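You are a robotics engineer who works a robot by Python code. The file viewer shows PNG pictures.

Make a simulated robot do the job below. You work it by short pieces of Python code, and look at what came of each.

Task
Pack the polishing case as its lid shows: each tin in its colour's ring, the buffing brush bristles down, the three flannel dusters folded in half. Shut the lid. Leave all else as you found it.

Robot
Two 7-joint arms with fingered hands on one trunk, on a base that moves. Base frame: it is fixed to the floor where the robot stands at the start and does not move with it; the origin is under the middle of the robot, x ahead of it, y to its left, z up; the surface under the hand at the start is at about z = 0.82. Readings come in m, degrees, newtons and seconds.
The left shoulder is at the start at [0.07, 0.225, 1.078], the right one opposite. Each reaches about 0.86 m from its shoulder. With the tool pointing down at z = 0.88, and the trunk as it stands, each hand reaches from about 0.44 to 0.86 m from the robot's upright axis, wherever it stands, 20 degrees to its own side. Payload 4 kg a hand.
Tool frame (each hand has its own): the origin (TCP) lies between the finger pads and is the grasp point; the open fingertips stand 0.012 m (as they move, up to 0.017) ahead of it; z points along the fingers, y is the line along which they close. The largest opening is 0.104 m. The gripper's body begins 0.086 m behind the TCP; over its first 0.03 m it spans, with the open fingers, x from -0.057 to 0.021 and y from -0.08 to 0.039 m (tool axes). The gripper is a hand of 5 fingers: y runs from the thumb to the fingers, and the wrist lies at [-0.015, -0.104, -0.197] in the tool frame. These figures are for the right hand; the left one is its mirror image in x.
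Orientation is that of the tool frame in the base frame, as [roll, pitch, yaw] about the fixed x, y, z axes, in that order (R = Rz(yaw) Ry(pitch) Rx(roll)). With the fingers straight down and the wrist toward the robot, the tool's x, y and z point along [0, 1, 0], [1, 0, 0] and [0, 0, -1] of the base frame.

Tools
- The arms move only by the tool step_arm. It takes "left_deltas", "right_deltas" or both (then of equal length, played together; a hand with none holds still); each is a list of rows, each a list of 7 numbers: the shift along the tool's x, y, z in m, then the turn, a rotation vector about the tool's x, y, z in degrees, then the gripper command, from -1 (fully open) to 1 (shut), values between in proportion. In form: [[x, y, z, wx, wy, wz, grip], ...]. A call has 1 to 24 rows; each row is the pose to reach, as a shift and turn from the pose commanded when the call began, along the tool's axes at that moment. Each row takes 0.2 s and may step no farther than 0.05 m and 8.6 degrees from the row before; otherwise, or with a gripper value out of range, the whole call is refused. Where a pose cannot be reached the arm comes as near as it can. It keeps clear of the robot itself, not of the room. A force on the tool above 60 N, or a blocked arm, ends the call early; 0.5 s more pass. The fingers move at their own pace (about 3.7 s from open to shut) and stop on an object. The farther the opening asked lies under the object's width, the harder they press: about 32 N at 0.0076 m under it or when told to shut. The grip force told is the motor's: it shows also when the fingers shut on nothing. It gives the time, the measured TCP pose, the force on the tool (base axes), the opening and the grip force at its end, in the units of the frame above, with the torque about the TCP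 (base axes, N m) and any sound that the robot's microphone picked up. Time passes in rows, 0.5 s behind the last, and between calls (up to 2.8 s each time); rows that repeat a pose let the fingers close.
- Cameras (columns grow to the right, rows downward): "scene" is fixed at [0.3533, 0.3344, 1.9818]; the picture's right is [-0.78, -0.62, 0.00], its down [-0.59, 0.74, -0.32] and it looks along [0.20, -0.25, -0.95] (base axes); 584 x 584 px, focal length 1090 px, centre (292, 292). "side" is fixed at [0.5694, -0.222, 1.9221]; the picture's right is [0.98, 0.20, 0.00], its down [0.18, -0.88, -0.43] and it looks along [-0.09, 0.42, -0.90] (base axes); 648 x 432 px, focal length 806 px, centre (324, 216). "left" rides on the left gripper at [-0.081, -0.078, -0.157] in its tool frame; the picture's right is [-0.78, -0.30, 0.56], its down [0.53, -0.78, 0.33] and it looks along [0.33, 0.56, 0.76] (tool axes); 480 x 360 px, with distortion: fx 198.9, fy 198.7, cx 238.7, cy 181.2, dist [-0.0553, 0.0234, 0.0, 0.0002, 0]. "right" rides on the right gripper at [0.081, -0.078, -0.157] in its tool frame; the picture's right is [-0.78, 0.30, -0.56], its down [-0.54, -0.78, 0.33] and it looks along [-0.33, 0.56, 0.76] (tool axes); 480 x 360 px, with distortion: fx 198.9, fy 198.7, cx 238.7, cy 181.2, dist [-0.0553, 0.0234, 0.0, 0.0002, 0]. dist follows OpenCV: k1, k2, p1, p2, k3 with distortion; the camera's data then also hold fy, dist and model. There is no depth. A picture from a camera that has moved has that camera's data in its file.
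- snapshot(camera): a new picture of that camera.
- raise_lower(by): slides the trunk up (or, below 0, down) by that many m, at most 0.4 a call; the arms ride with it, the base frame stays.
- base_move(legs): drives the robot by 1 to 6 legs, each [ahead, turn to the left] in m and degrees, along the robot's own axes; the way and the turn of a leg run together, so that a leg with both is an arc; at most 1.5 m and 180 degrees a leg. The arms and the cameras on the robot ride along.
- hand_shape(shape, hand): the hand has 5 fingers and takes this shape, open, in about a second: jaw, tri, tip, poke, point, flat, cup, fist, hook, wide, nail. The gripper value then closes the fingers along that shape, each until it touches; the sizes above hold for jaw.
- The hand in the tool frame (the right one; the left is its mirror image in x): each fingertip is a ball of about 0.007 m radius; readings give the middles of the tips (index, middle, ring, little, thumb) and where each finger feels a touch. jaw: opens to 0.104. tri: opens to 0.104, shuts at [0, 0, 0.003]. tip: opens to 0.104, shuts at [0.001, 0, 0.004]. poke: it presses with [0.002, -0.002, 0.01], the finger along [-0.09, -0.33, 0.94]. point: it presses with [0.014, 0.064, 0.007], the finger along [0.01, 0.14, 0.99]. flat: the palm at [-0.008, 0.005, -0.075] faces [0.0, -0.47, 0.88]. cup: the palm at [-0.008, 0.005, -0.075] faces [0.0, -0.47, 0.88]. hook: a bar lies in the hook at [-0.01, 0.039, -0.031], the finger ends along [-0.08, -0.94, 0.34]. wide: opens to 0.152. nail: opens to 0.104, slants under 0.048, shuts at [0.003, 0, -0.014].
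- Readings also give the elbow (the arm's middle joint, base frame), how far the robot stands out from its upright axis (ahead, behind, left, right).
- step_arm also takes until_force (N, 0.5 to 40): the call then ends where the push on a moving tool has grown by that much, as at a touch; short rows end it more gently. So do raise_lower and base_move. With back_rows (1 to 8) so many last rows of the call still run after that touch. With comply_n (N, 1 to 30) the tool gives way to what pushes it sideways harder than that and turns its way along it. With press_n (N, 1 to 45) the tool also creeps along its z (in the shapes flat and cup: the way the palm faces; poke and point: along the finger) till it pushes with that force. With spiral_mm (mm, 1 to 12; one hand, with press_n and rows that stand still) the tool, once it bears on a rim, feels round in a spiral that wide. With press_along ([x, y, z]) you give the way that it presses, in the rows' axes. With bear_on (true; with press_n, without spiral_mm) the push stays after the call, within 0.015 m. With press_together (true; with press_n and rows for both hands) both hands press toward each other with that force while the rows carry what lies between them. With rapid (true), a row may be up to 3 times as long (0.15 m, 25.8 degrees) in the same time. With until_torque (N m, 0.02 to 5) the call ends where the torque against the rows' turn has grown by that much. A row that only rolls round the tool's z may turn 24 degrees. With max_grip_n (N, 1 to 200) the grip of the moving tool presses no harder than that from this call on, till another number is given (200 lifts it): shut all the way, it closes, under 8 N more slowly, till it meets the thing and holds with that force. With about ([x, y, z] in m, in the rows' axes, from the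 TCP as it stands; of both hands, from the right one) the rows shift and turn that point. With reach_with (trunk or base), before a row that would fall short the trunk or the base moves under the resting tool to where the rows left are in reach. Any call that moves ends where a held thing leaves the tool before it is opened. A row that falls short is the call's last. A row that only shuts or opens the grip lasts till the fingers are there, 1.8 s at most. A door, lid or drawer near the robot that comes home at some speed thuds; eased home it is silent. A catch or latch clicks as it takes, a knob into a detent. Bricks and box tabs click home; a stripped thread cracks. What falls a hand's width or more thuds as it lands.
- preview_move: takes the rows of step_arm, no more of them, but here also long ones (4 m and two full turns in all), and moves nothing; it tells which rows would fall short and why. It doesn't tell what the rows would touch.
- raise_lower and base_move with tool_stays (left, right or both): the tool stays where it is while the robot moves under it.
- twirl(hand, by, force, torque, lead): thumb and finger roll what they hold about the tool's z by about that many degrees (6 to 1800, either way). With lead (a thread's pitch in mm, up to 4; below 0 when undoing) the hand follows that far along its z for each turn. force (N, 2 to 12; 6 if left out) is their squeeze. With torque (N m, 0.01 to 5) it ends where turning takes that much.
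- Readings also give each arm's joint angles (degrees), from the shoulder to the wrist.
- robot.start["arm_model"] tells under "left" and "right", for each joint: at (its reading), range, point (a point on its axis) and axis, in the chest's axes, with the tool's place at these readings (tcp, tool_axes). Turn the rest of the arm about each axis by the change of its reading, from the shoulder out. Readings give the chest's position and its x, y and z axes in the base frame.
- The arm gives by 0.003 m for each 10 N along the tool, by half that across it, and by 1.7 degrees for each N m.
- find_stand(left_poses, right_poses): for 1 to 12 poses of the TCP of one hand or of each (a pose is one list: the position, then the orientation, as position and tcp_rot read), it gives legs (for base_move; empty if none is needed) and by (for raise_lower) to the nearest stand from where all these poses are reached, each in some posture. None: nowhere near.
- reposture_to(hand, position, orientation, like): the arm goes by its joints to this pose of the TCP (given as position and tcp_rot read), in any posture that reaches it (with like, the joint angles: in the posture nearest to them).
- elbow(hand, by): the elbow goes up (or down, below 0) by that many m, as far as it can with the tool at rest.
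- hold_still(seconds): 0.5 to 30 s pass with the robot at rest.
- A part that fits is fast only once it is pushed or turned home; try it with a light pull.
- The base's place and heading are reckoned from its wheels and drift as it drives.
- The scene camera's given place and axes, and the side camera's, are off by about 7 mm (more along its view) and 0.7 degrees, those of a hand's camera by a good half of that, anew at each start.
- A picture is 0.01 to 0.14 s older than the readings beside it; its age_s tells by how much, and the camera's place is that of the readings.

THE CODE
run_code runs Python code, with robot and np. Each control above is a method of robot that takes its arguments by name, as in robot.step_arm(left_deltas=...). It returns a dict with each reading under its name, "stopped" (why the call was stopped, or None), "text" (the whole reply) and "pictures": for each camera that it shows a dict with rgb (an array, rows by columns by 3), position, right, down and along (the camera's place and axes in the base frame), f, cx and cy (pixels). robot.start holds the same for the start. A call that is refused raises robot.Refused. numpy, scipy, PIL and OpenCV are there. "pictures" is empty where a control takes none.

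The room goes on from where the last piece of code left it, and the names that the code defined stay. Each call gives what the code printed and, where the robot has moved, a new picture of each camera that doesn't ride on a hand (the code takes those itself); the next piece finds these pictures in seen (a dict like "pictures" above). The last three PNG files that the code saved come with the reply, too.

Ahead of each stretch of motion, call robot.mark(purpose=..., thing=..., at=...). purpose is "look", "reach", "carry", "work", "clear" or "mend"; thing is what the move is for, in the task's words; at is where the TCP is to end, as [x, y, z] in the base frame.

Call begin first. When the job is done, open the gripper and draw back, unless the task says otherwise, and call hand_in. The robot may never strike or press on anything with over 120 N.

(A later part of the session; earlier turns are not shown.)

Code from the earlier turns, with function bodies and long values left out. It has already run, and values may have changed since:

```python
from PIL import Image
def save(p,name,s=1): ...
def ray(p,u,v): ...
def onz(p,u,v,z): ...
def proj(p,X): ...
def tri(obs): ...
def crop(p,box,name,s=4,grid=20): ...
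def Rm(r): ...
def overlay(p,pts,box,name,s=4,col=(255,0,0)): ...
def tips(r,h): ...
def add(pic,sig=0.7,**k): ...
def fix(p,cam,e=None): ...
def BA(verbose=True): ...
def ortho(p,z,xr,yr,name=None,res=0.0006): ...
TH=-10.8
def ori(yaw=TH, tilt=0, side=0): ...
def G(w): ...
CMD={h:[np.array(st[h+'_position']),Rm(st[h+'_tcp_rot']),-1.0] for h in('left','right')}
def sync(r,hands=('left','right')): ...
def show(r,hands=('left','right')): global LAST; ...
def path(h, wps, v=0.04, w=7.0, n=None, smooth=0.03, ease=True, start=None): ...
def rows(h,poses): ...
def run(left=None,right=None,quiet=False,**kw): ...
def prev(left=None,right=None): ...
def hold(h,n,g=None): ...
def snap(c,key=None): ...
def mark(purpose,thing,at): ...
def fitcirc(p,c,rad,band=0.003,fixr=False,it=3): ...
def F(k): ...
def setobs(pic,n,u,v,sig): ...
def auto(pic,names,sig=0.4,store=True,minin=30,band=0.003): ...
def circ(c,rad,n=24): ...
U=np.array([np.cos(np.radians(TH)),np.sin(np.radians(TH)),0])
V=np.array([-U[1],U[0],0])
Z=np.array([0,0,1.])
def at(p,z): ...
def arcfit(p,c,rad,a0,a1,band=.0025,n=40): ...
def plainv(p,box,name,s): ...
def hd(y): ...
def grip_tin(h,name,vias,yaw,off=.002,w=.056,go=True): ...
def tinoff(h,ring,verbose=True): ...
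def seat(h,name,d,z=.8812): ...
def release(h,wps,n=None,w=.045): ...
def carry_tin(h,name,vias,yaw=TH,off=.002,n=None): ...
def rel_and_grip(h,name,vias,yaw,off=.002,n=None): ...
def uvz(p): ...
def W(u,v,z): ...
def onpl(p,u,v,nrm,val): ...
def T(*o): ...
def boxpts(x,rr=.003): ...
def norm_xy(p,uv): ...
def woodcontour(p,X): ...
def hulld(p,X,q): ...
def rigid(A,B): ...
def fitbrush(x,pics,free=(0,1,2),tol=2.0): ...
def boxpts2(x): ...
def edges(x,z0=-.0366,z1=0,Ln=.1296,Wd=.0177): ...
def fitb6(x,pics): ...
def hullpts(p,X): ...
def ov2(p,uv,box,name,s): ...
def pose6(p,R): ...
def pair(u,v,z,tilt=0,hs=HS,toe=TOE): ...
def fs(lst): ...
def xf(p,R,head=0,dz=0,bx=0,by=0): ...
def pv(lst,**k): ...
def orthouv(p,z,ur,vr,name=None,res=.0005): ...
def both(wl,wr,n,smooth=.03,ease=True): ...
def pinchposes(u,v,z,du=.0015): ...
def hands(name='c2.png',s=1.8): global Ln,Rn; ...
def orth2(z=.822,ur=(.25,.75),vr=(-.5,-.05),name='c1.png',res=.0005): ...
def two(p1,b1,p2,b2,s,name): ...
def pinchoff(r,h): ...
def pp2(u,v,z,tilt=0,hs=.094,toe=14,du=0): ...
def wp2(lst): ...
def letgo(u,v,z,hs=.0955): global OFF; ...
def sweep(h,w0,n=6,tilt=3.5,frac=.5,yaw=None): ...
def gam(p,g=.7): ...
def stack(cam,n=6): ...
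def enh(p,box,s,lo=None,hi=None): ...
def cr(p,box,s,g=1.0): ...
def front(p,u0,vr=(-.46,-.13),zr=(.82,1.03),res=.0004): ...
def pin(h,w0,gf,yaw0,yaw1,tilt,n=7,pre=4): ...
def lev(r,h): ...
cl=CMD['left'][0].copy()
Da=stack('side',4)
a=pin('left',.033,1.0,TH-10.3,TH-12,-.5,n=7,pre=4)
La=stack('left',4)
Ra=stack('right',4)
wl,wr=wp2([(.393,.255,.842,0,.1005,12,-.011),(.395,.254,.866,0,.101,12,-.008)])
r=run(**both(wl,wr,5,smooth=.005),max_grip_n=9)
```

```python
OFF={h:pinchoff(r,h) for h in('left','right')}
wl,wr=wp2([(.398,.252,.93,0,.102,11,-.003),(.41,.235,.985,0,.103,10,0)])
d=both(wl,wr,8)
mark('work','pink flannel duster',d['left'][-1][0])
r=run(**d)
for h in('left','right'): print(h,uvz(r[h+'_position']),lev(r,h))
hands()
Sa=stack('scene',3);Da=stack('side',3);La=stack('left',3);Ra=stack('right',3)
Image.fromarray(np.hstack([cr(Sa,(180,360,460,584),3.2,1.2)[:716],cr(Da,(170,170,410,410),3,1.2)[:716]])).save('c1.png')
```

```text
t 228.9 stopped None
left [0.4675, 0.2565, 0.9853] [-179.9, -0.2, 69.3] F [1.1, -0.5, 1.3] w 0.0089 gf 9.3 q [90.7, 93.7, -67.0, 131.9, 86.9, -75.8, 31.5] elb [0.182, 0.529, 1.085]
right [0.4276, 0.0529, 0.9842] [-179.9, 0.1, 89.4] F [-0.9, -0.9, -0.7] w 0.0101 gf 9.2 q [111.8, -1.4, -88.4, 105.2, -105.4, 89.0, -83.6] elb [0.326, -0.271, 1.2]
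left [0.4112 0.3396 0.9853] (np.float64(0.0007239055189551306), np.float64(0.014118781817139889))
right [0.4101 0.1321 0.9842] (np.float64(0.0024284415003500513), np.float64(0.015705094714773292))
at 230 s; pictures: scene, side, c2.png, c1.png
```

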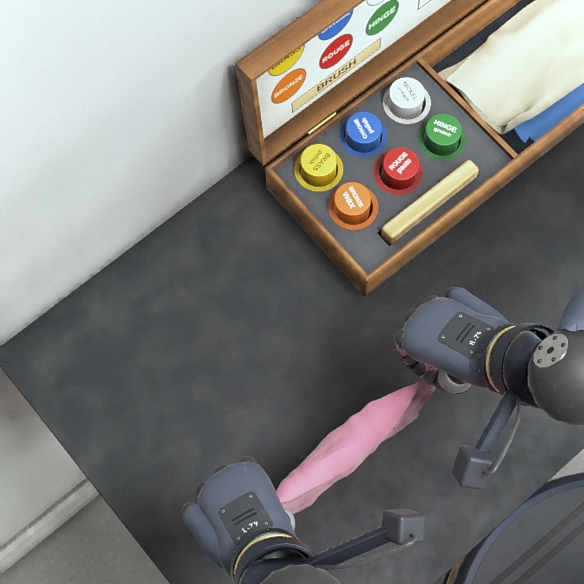

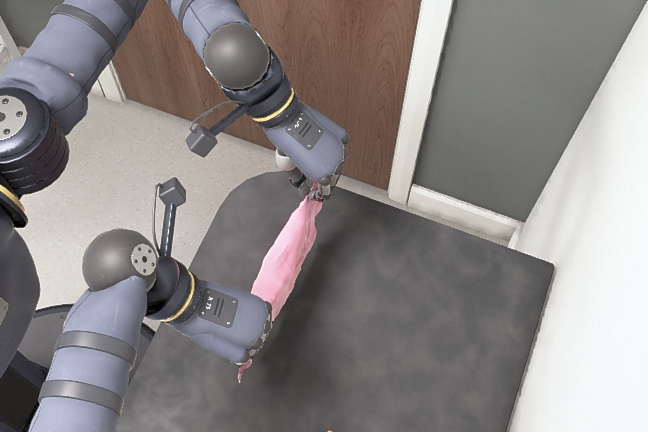

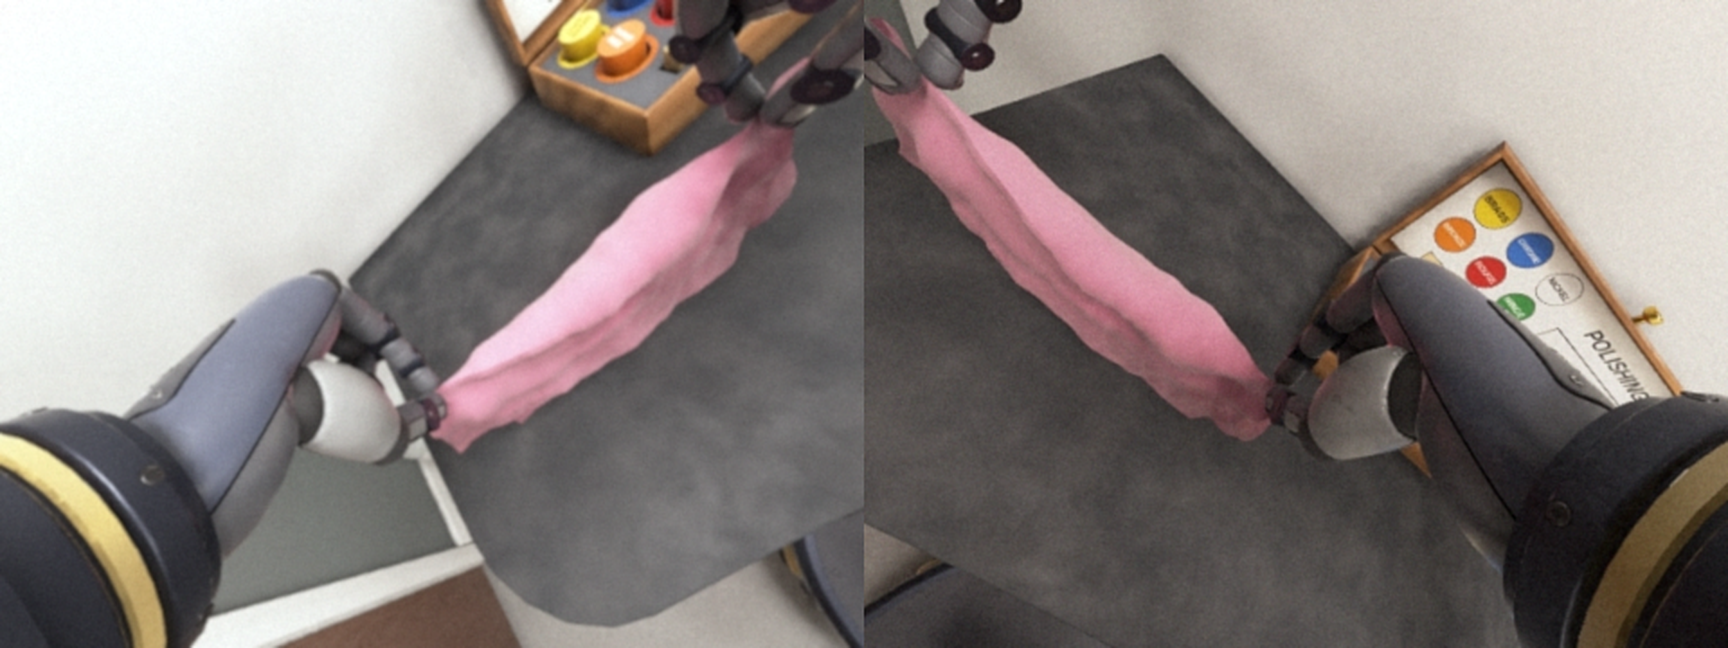

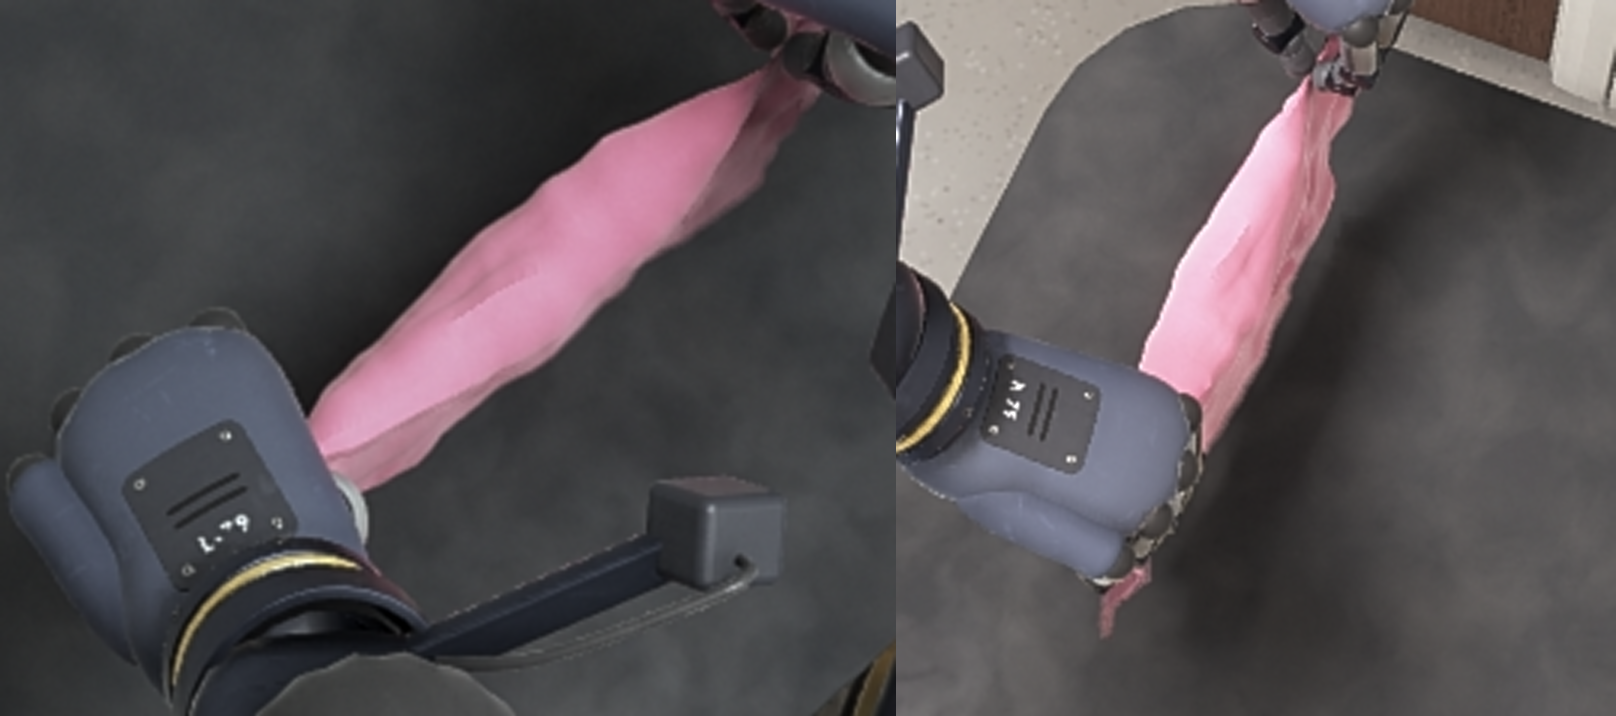

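```python
HSC=.103;VC=-.295
wl,wr=wp2([(.425,.12,1.01,0,HSC,10),(.45,-.12,1.02,0,HSC,10),(.49,-.26,1.025,6,HSC,9),(.57,VC,1.025,16,HSC,9),(.65,VC,1.02,26,HSC,9),(.683,VC,1.005,28,HSC,9)])
d=both(wl,wr,24,smooth=.04)
print(max(np.linalg.norm(d['left'][i+1][0]-d['left'][i][0]) for i in range(23)))
q=prev(**d)
if 'every row is in reach' in q['text']:
    mark('carry','pink flannel duster',d['left'][-1][0])
    r=run(**d)
    for h in('left','right'): print(h,uvz(r[h+'_position']),lev(r,h))
    hands()
    La=stack('left',3);Ra=stack('right',3);Sa=stack('scene',3)
    Image.fromarray(np.hstack([front(La,.683),front(Ra,.683)])).save('c1.png')
    Image.fromarray(cr(Sa,(410,0,570,130),7,.8)).save('c3.png')
```

```text
0.03935404580227435
every row is in reach
left fingertips at the last pose, as now bent (base frame): [[0.642, -0.319, 1.003], [0.61, -0.297, 1.054], [0.61, -0.28, 1.059], [0.612, -0.268, 1.063], [0.63, -0.315, 0.998]]
right fingertips at the last pose, as now bent (base frame): [[0.606, -0.518, 1.006], [0.567, -0.526, 1.055], [0.562, -0.542, 1.06], [0.558, -0.554, 1.065], [0.591, -0.518, 1.0]]
off target {'left': array([ 0.001 , -0.0004, -0.0055])}
t 236.4 stopped None
left [0.6351, -0.3158, 1.0022] [152.2, 0.0, 70.3] F [2.2, 1.2, 0.5] w 0.0086 gf 9.4 q [98.9, -9.4, -93.3, 62.3, 37.6, -66.3, 78.3] elb [0.412, 0.067, 1.125]
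right [0.5964, -0.5189, 1.0033] [152.4, 0.0, 88.2] F [-1.9, 1.2, -0.7] w 0.0101 gf 9.5 q [93.6, 66.6, -85.6, 87.2, -105.7, 34.6, -161.6] elb [0.105, -0.554, 1.088]
left [ 0.683  -0.1912  1.0022] (np.float64(-0.005956844946141908), np.float64(0.014118781817139889))
right [ 0.6831 -0.398   1.0033] (np.float64(-0.005054199954202941), np.float64(0.015705094714773292))
at 236 s; pictures: scene, side, c2.png, c1.png, c3.png
```

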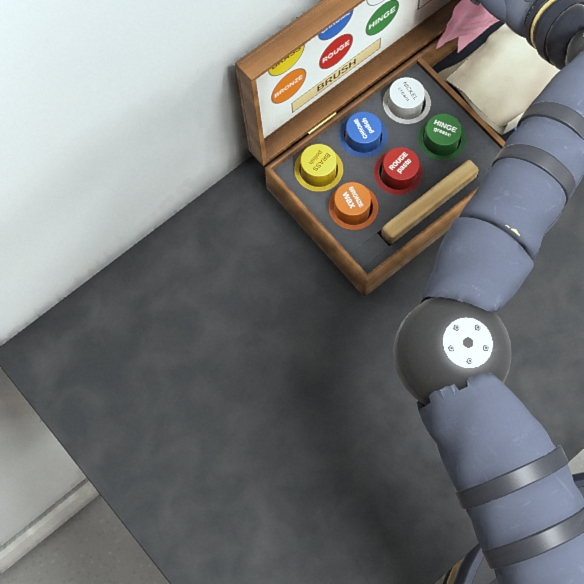

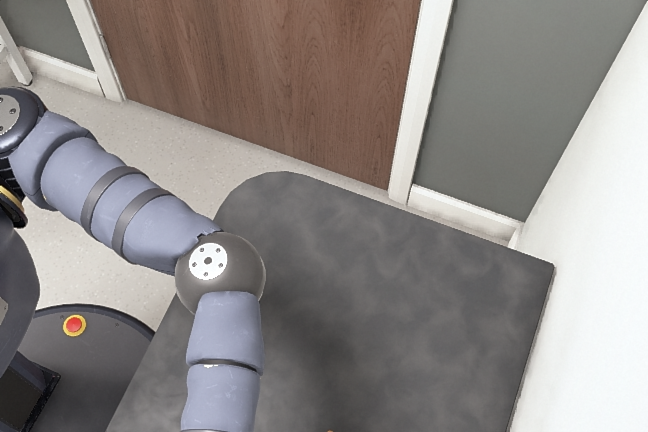

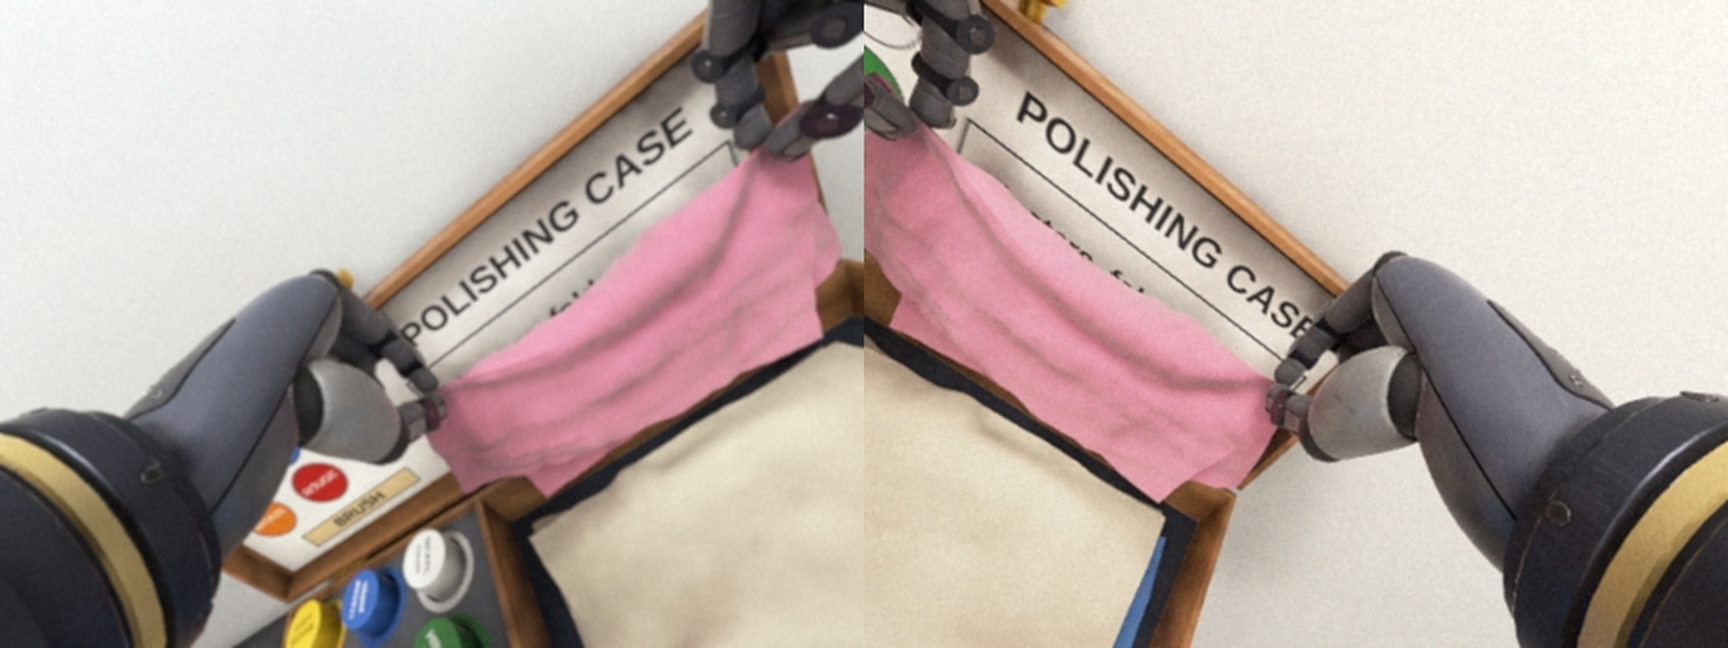

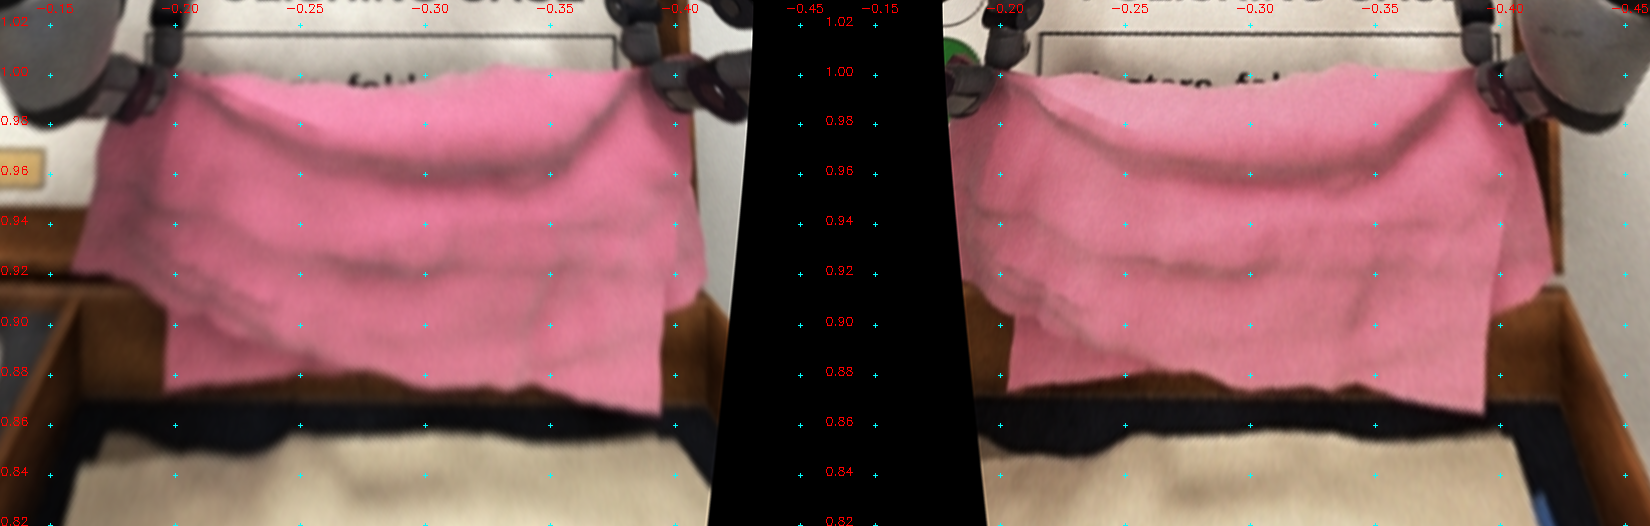

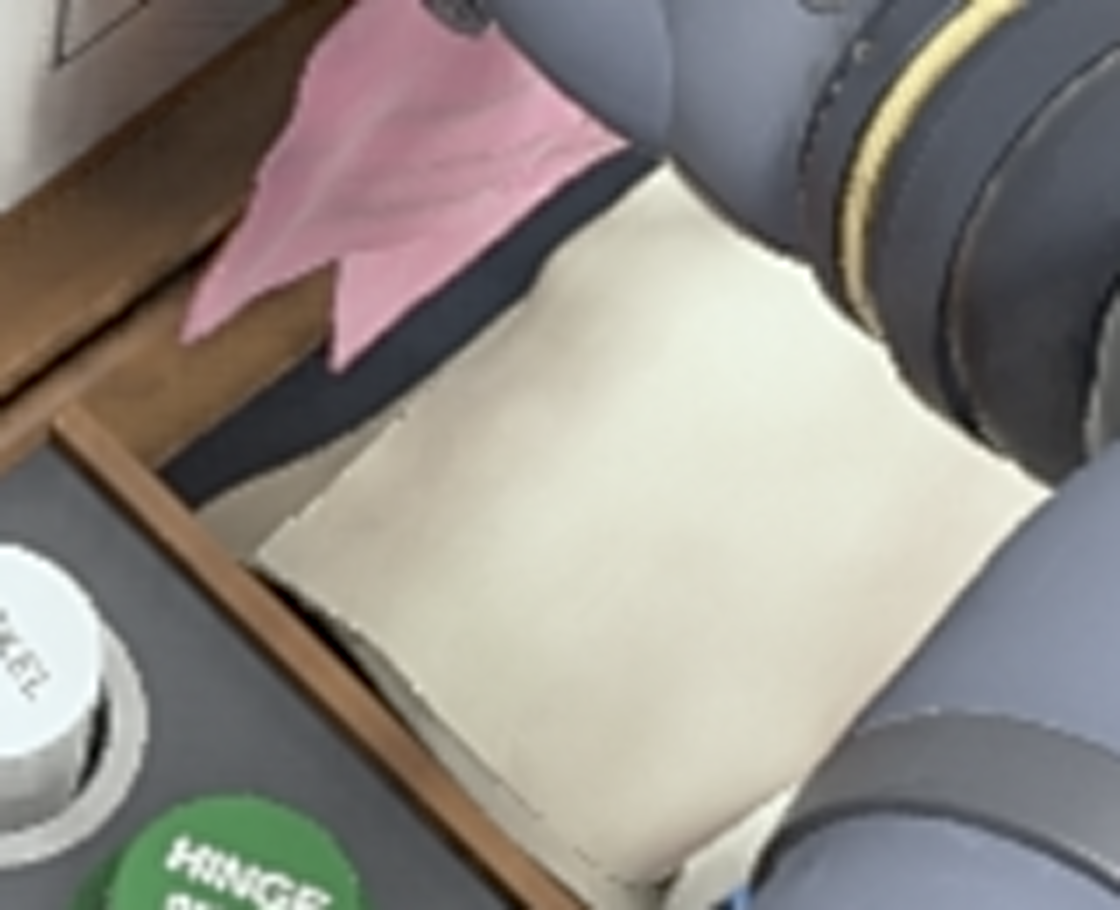

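```python
k=1.8
for nm,obs in[('NL',[(Sa,436.4,49),(La,462/k,491/k)]),('FL',[(Sa,458.3,53.1),(La,546/k,498/k),(Ra,26/k,330/k)]),('NR',[(La,821/k,339/k),(Ra,(1160-864)/k,503/k)]),('FR',[(La,841/k,255/k),(Ra,(1238-864)/k,488/k)])]:
    X,e=tri(obs);h='left' if nm[1]=='L' else 'right'
    P=np.array(r[h+'_position'])+Rm(r[h+'_tcp_rot'])@pinchoff(r,h)
    print(nm,uvz(X),e,'dist from pinch',np.linalg.norm(X-P).round(4))
Image.fromarray(np.hstack([cr(La,(220,60,480,300),3.5,1.5),cr(Ra,(0,50,260,290),3.5,1.5)])).save('c1.png')
```

```text
NL [ 0.6946 -0.1501  0.9098] [0.0013, 0.0013] dist from pinch 0.0996
FL [ 0.6937 -0.1925  0.8553] [0.0007, 0.0023, 0.0018] dist from pinch 0.1445
NR [ 0.6881 -0.3969  0.856 ] [0.0007, 0.0007] dist from pinch 0.1459
FR [ 0.7117 -0.4394  0.8831] [0.0017, 0.0017] dist from pinch 0.129
at 236 s; pictures: c1.png
```

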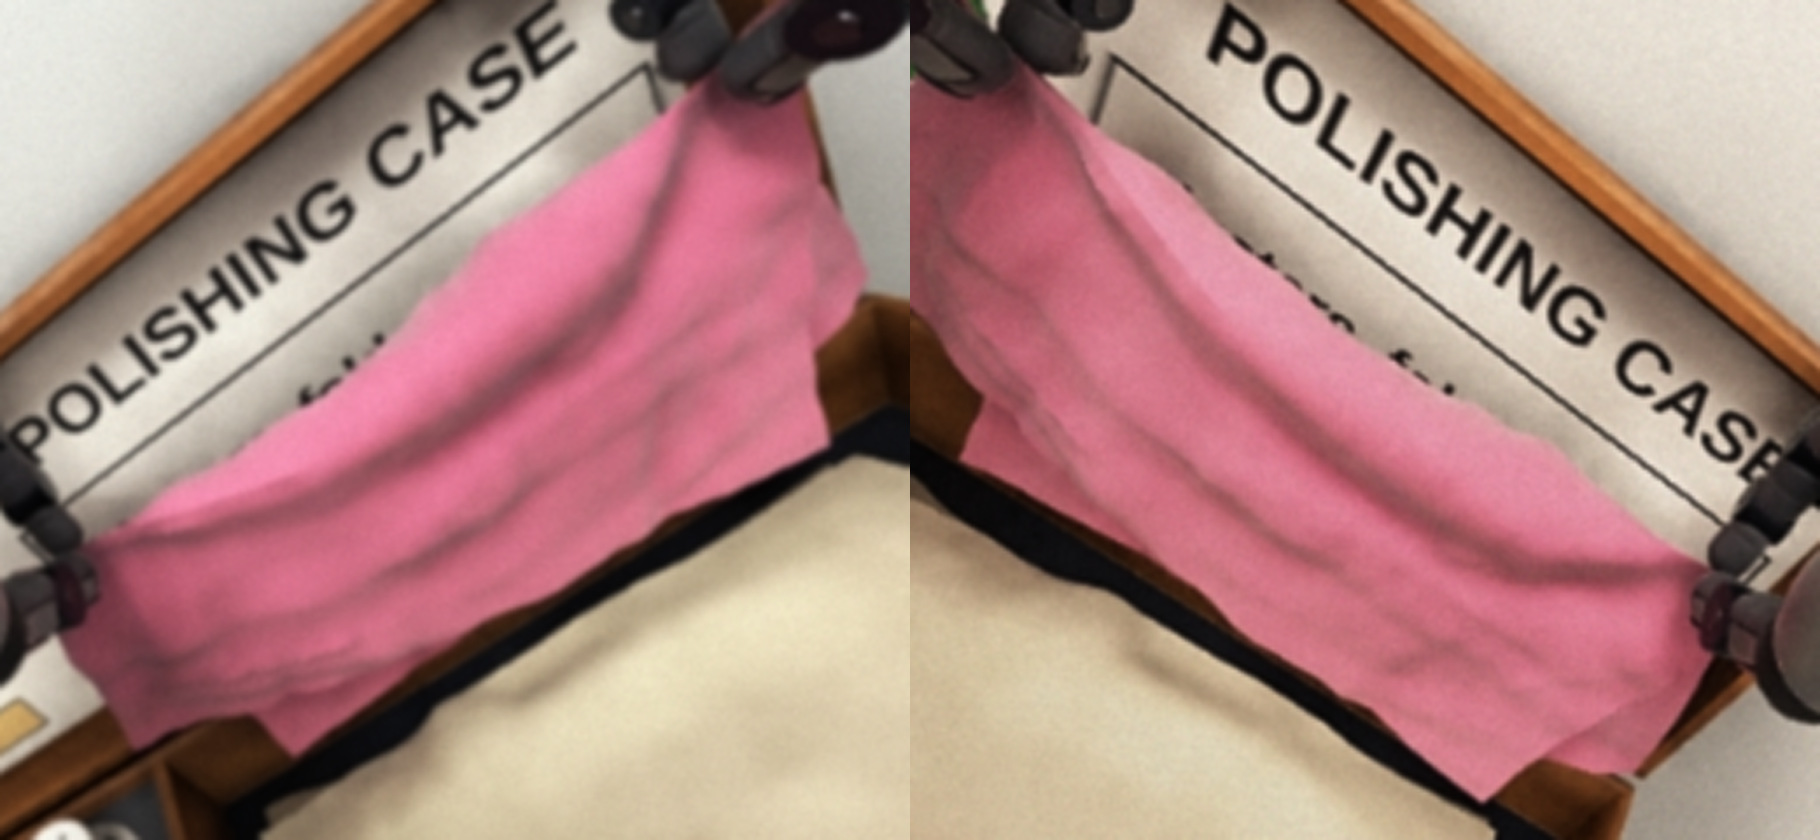

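```python
VC2=-.27
wl,wr=wp2([(.65,VC,1.022,25,HSC,9),(.55,-.285,1.025,12,HSC,9),(.43,VC2,1.015,0,HSC,10),(.345,VC2,1.0,-4,HSC,11),(.335,VC2,.98,-4,HSC,11)])
d1=both(wl,wr,13,smooth=.02)
wl,wr=wp2([(.468,VC2,.866,0,HSC,10),(.455,VC2,.85,0,HSC,10),(.426,VC2,.84,0,HSC,10)])
wr=[(p+np.array([0,0,dz]),R,g) for (p,R,g),dz in zip(wr,(0,.006,.012))]
d2={h:path(h,w,n=11,smooth=.008,start=d1[h][-1]) for h,w in(('left',wl),('right',wr))}
d={h:d1[h]+d2[h] for h in d1}
print(max(np.linalg.norm(d['left'][i+1][0]-d['left'][i][0]) for i in range(23)))
q=prev(**d)
```

```text
0.03793020217666232
every row is in reach
left fingertips at the last pose, as now bent (base frame): [[0.394, -0.246, 0.84], [0.388, -0.233, 0.902], [0.392, -0.217, 0.909], [0.397, -0.206, 0.914], [0.381, -0.241, 0.841]]
right fingertips at the last pose, as now bent (base frame): [[0.356, -0.447, 0.851], [0.345, -0.455, 0.913], [0.343, -0.472, 0.919], [0.342, -0.484, 0.925], [0.341, -0.446, 0.853]]
at 236 s; pictures: scene, side
```

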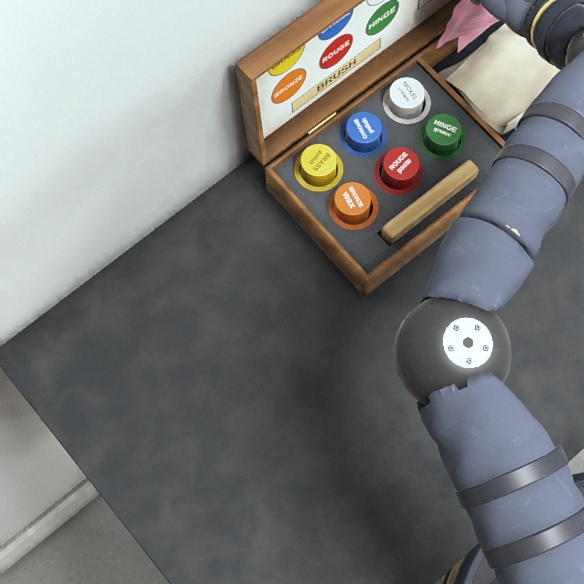

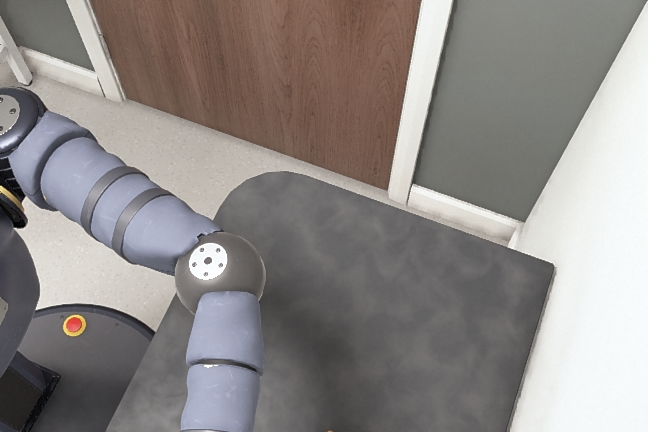

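```python
mark('mend','pink flannel duster',d['left'][-1][0])
r=run(**d)
for h in('left','right'): print(h,uvz(r[h+'_position']),lev(r,h))
hands();orth2(z=.826,ur=(.28,.56),vr=(-.47,-.08))
Sa=stack('scene',3);Image.fromarray(cr(Sa,(444,130,584,290),6,1.0)).save('c3.png')
```

```text
t 241.7 stopped None
left [0.3883, -0.2419, 0.843] [-180.0, -0.3, 69.3] F [2.1, -0.1, 1.6] w 0.0086 gf 9.0 q [85.5, -4.8, -92.8, 101.2, 48.5, -93.5, 96.7] elb [0.425, 0.091, 1.05]
right [0.347, -0.4475, 0.8541] [-180.0, 0.0, 89.5] F [-0.5, -1.4, -0.2] w 0.0101 gf 9.3 q [93.4, 94.2, -98.4, 127.8, -109.9, 52.5, -151.7] elb [-0.052, -0.557, 1.073]
left [ 0.4267 -0.1649  0.843 ] (np.float64(0.0006989432118069167), np.float64(0.014118781817139889))
right [ 0.4247 -0.3746  0.8541] (np.float64(0.002400000000000002), np.float64(0.015705094714773292))
at 242 s; pictures: scene, side, c2.png, c1.png, c3.png
```

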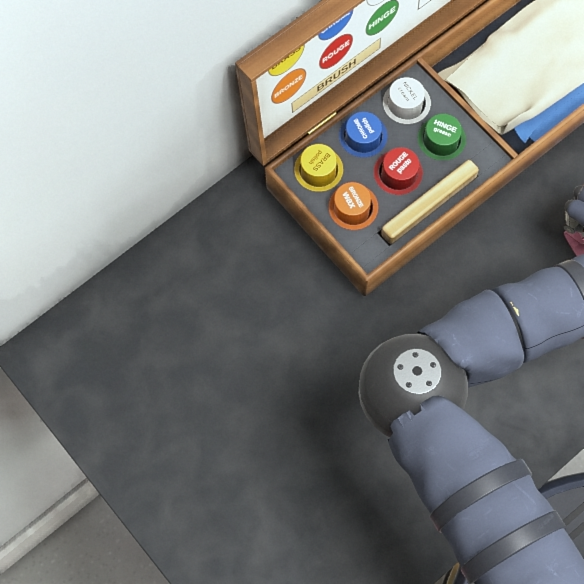

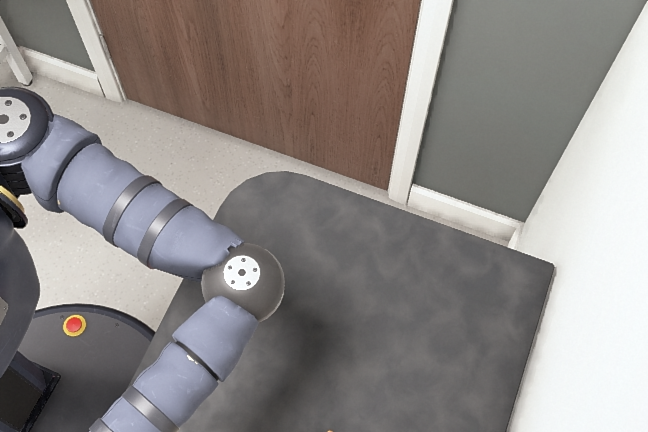

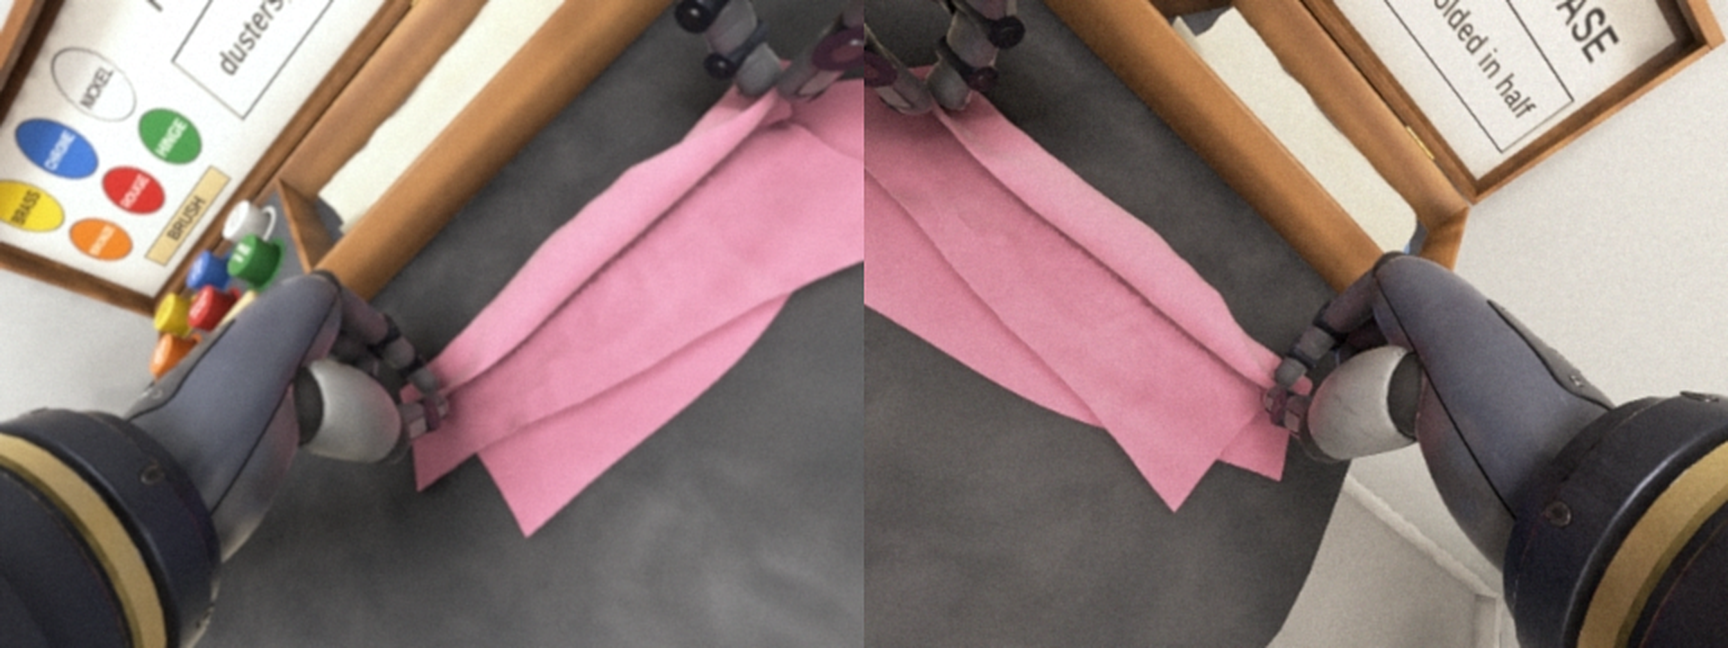

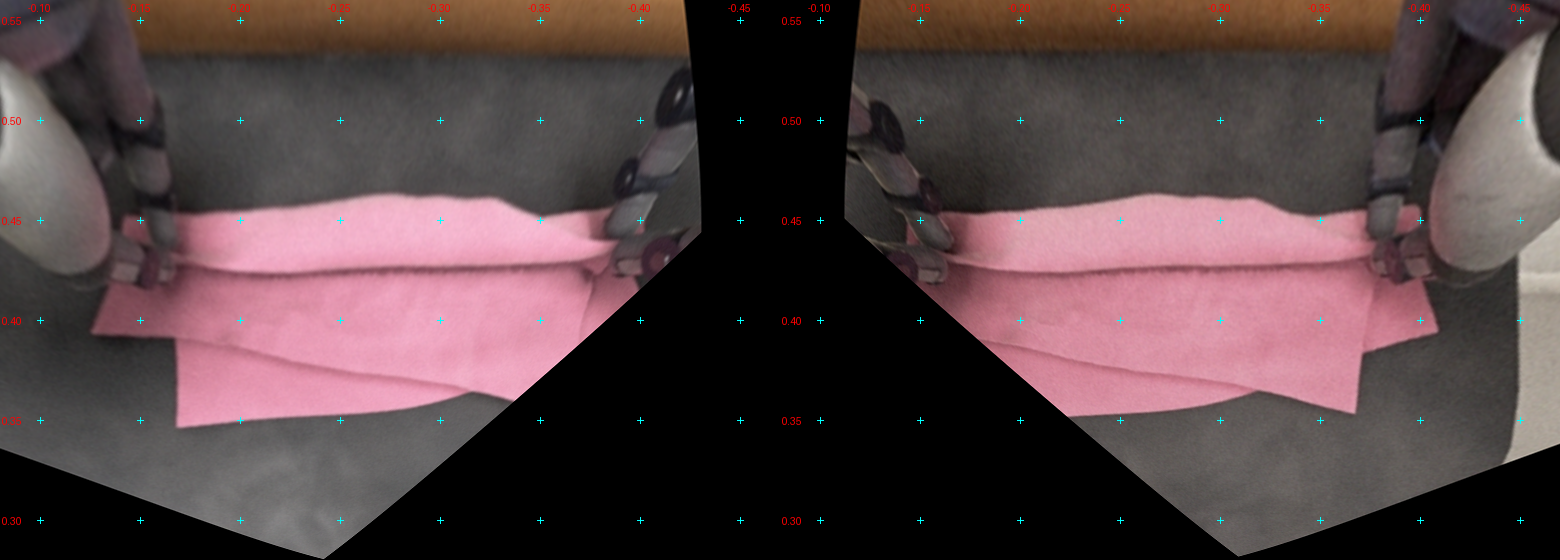

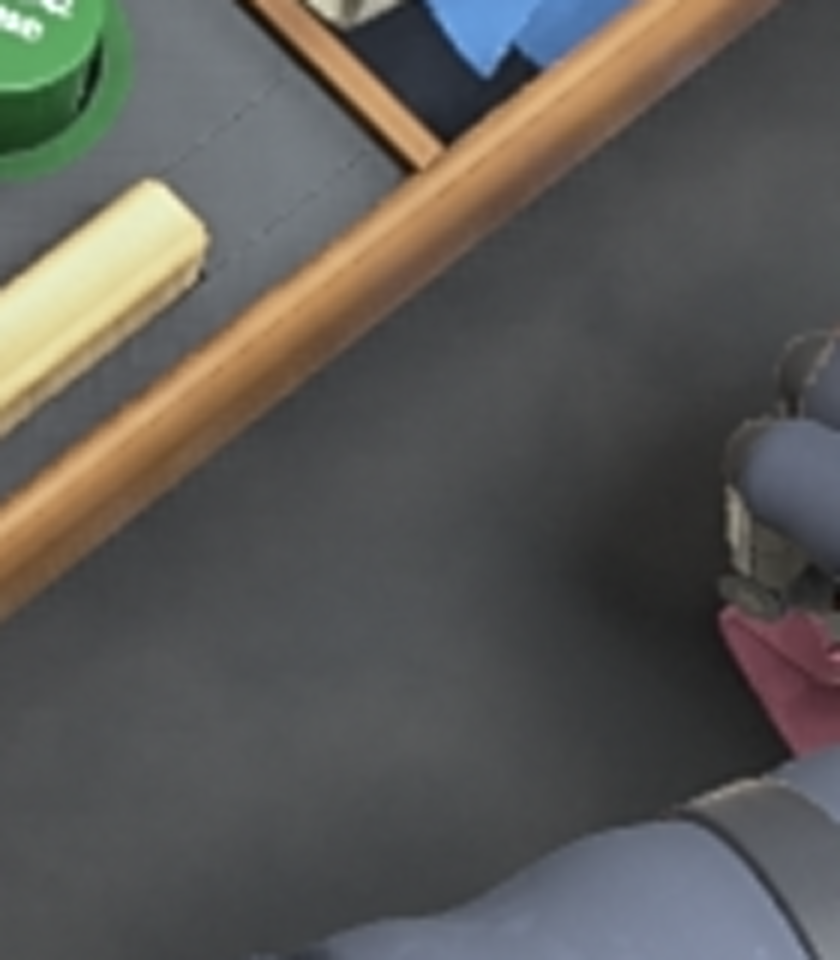

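```python
cl=CMD['left'][0].copy()
Rt=ori(TH-10,21);th=np.array([0,-.0225,.003])
pt=W(.403,-.147,.8325)-Rt@th
a=path('left',[(cl+.002*Z,None,G(.03))],n=4,ease=False)
a+=path('left',[(pt+.012*Z,Rt,None),(pt,Rt,None)],n=5,smooth=.004,start=a[-1])
q=prev(left=a+[(pt-.056*U-.008*V-.004*Z,Rt,G(.03))])
mark('mend','pink flannel duster',pt)
r=run(left=a)
R=Rm(r['left_tcp_rot']);print([uvz(np.array(r['left_position'])+R@np.array(r['left_fingertips'][i])) for i in(0,4)])
hands();orth2(z=.826,ur=(.28,.56),vr=(-.47,-.08))
```

```text
every row is in reach
left fingertips at the last pose, as now bent (base frame): [[0.338, -0.227, 0.839], [0.312, -0.206, 0.894], [0.313, -0.19, 0.9], [0.316, -0.178, 0.904], [0.325, -0.222, 0.835]]
t 244.5 stopped None
left [0.3875, -0.2263, 0.8435] [158.9, -0.1, 69.0] F [2.0, 1.4, 0.5] w 0.03 gf 0.1 q [77.8, -3.8, -98.2, 113.0, 19.7, -105.1, 101.9] elb [0.42, 0.097, 1.005]
[array([ 0.445 , -0.1533,  0.8479]), array([ 0.403 , -0.1459,  0.8328])]
at 245 s; pictures: scene, side, c2.png, c1.png
```

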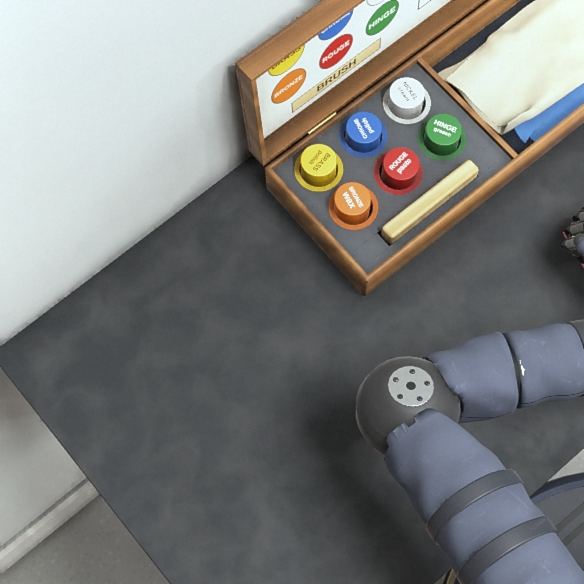

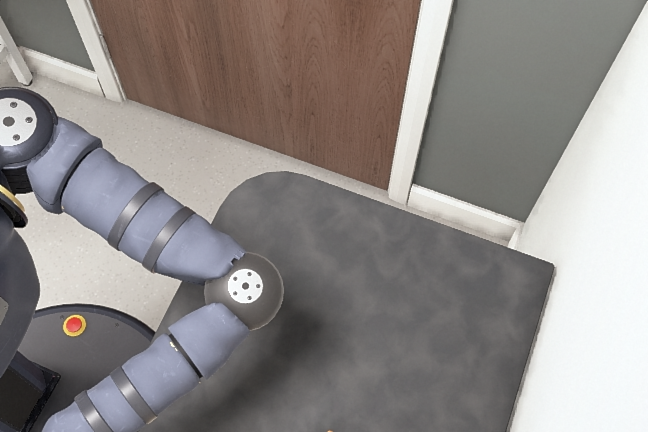

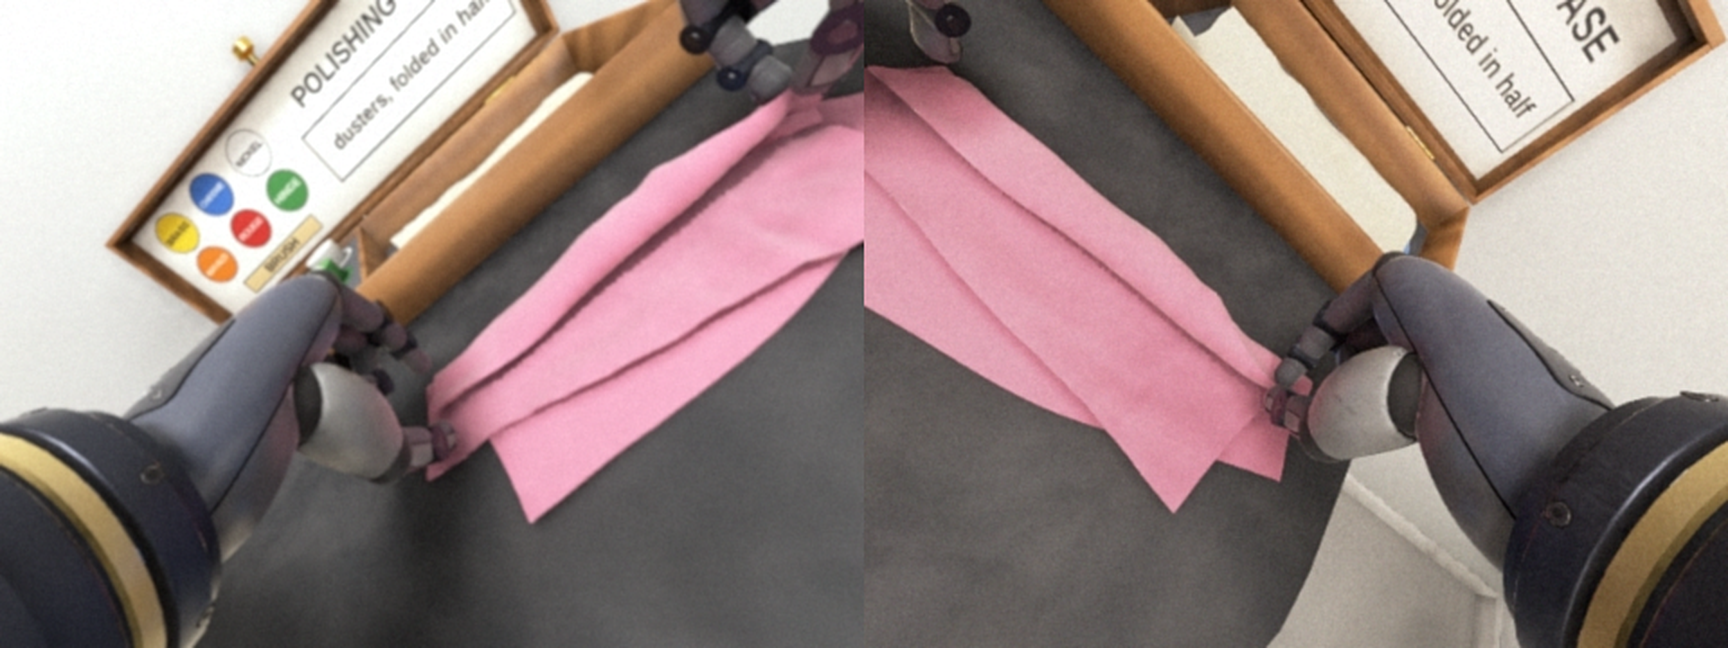

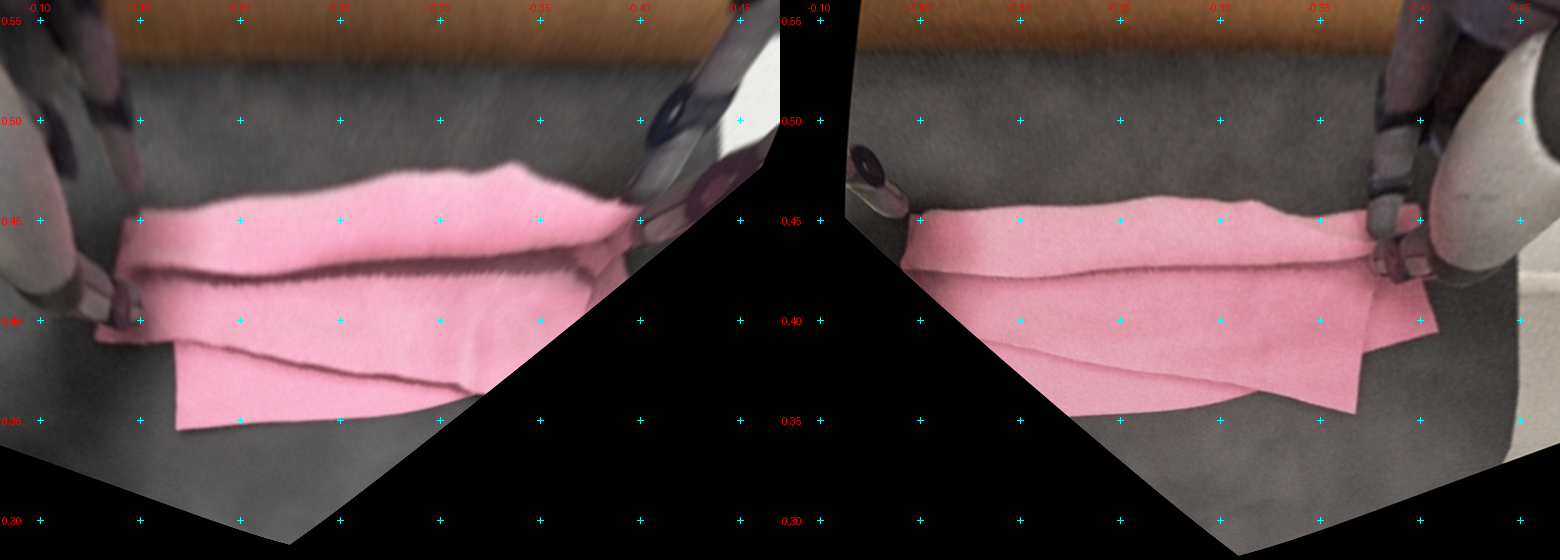

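```python
c=CMD['left'][0].copy()
a=[(c-.002*Z,Rt,CMD['left'][2])]*3
a+=path('left',[(c-.002*Z-.056*U-.008*V,Rt,None)],n=7,start=a[-1])
mark('mend','pink flannel duster',a[-1][0])
r=run(left=a,press_n=4.5,press_along=list(Rt.T@np.array([0,0,-1.])))
R=Rm(r['left_tcp_rot']);print([uvz(np.array(r['left_position'])+R@np.array(r['left_fingertips'][i])) for i in(0,4)])
hands();orth2(z=.826,ur=(.28,.56),vr=(-.47,-.08))
```

```text
t 247.0 stopped None
left [0.3305, -0.2239, 0.8377] [158.9, -0.1, 69.0] F [3.1, -0.7, 2.9] w 0.0247 gf 0.2 q [74.1, -9.8, -99.8, 116.3, 17.9, -114.4, 105.2] elb [0.401, 0.067, 0.986]
  > left_touch: [-, -, -, -, [-0.0038, -0.0212, 0.0121]]
[array([ 0.3869, -0.161 ,  0.841 ]), array([ 0.3506, -0.1554,  0.8292])]
at 247 s; pictures: scene, side, c2.png, c1.png
```

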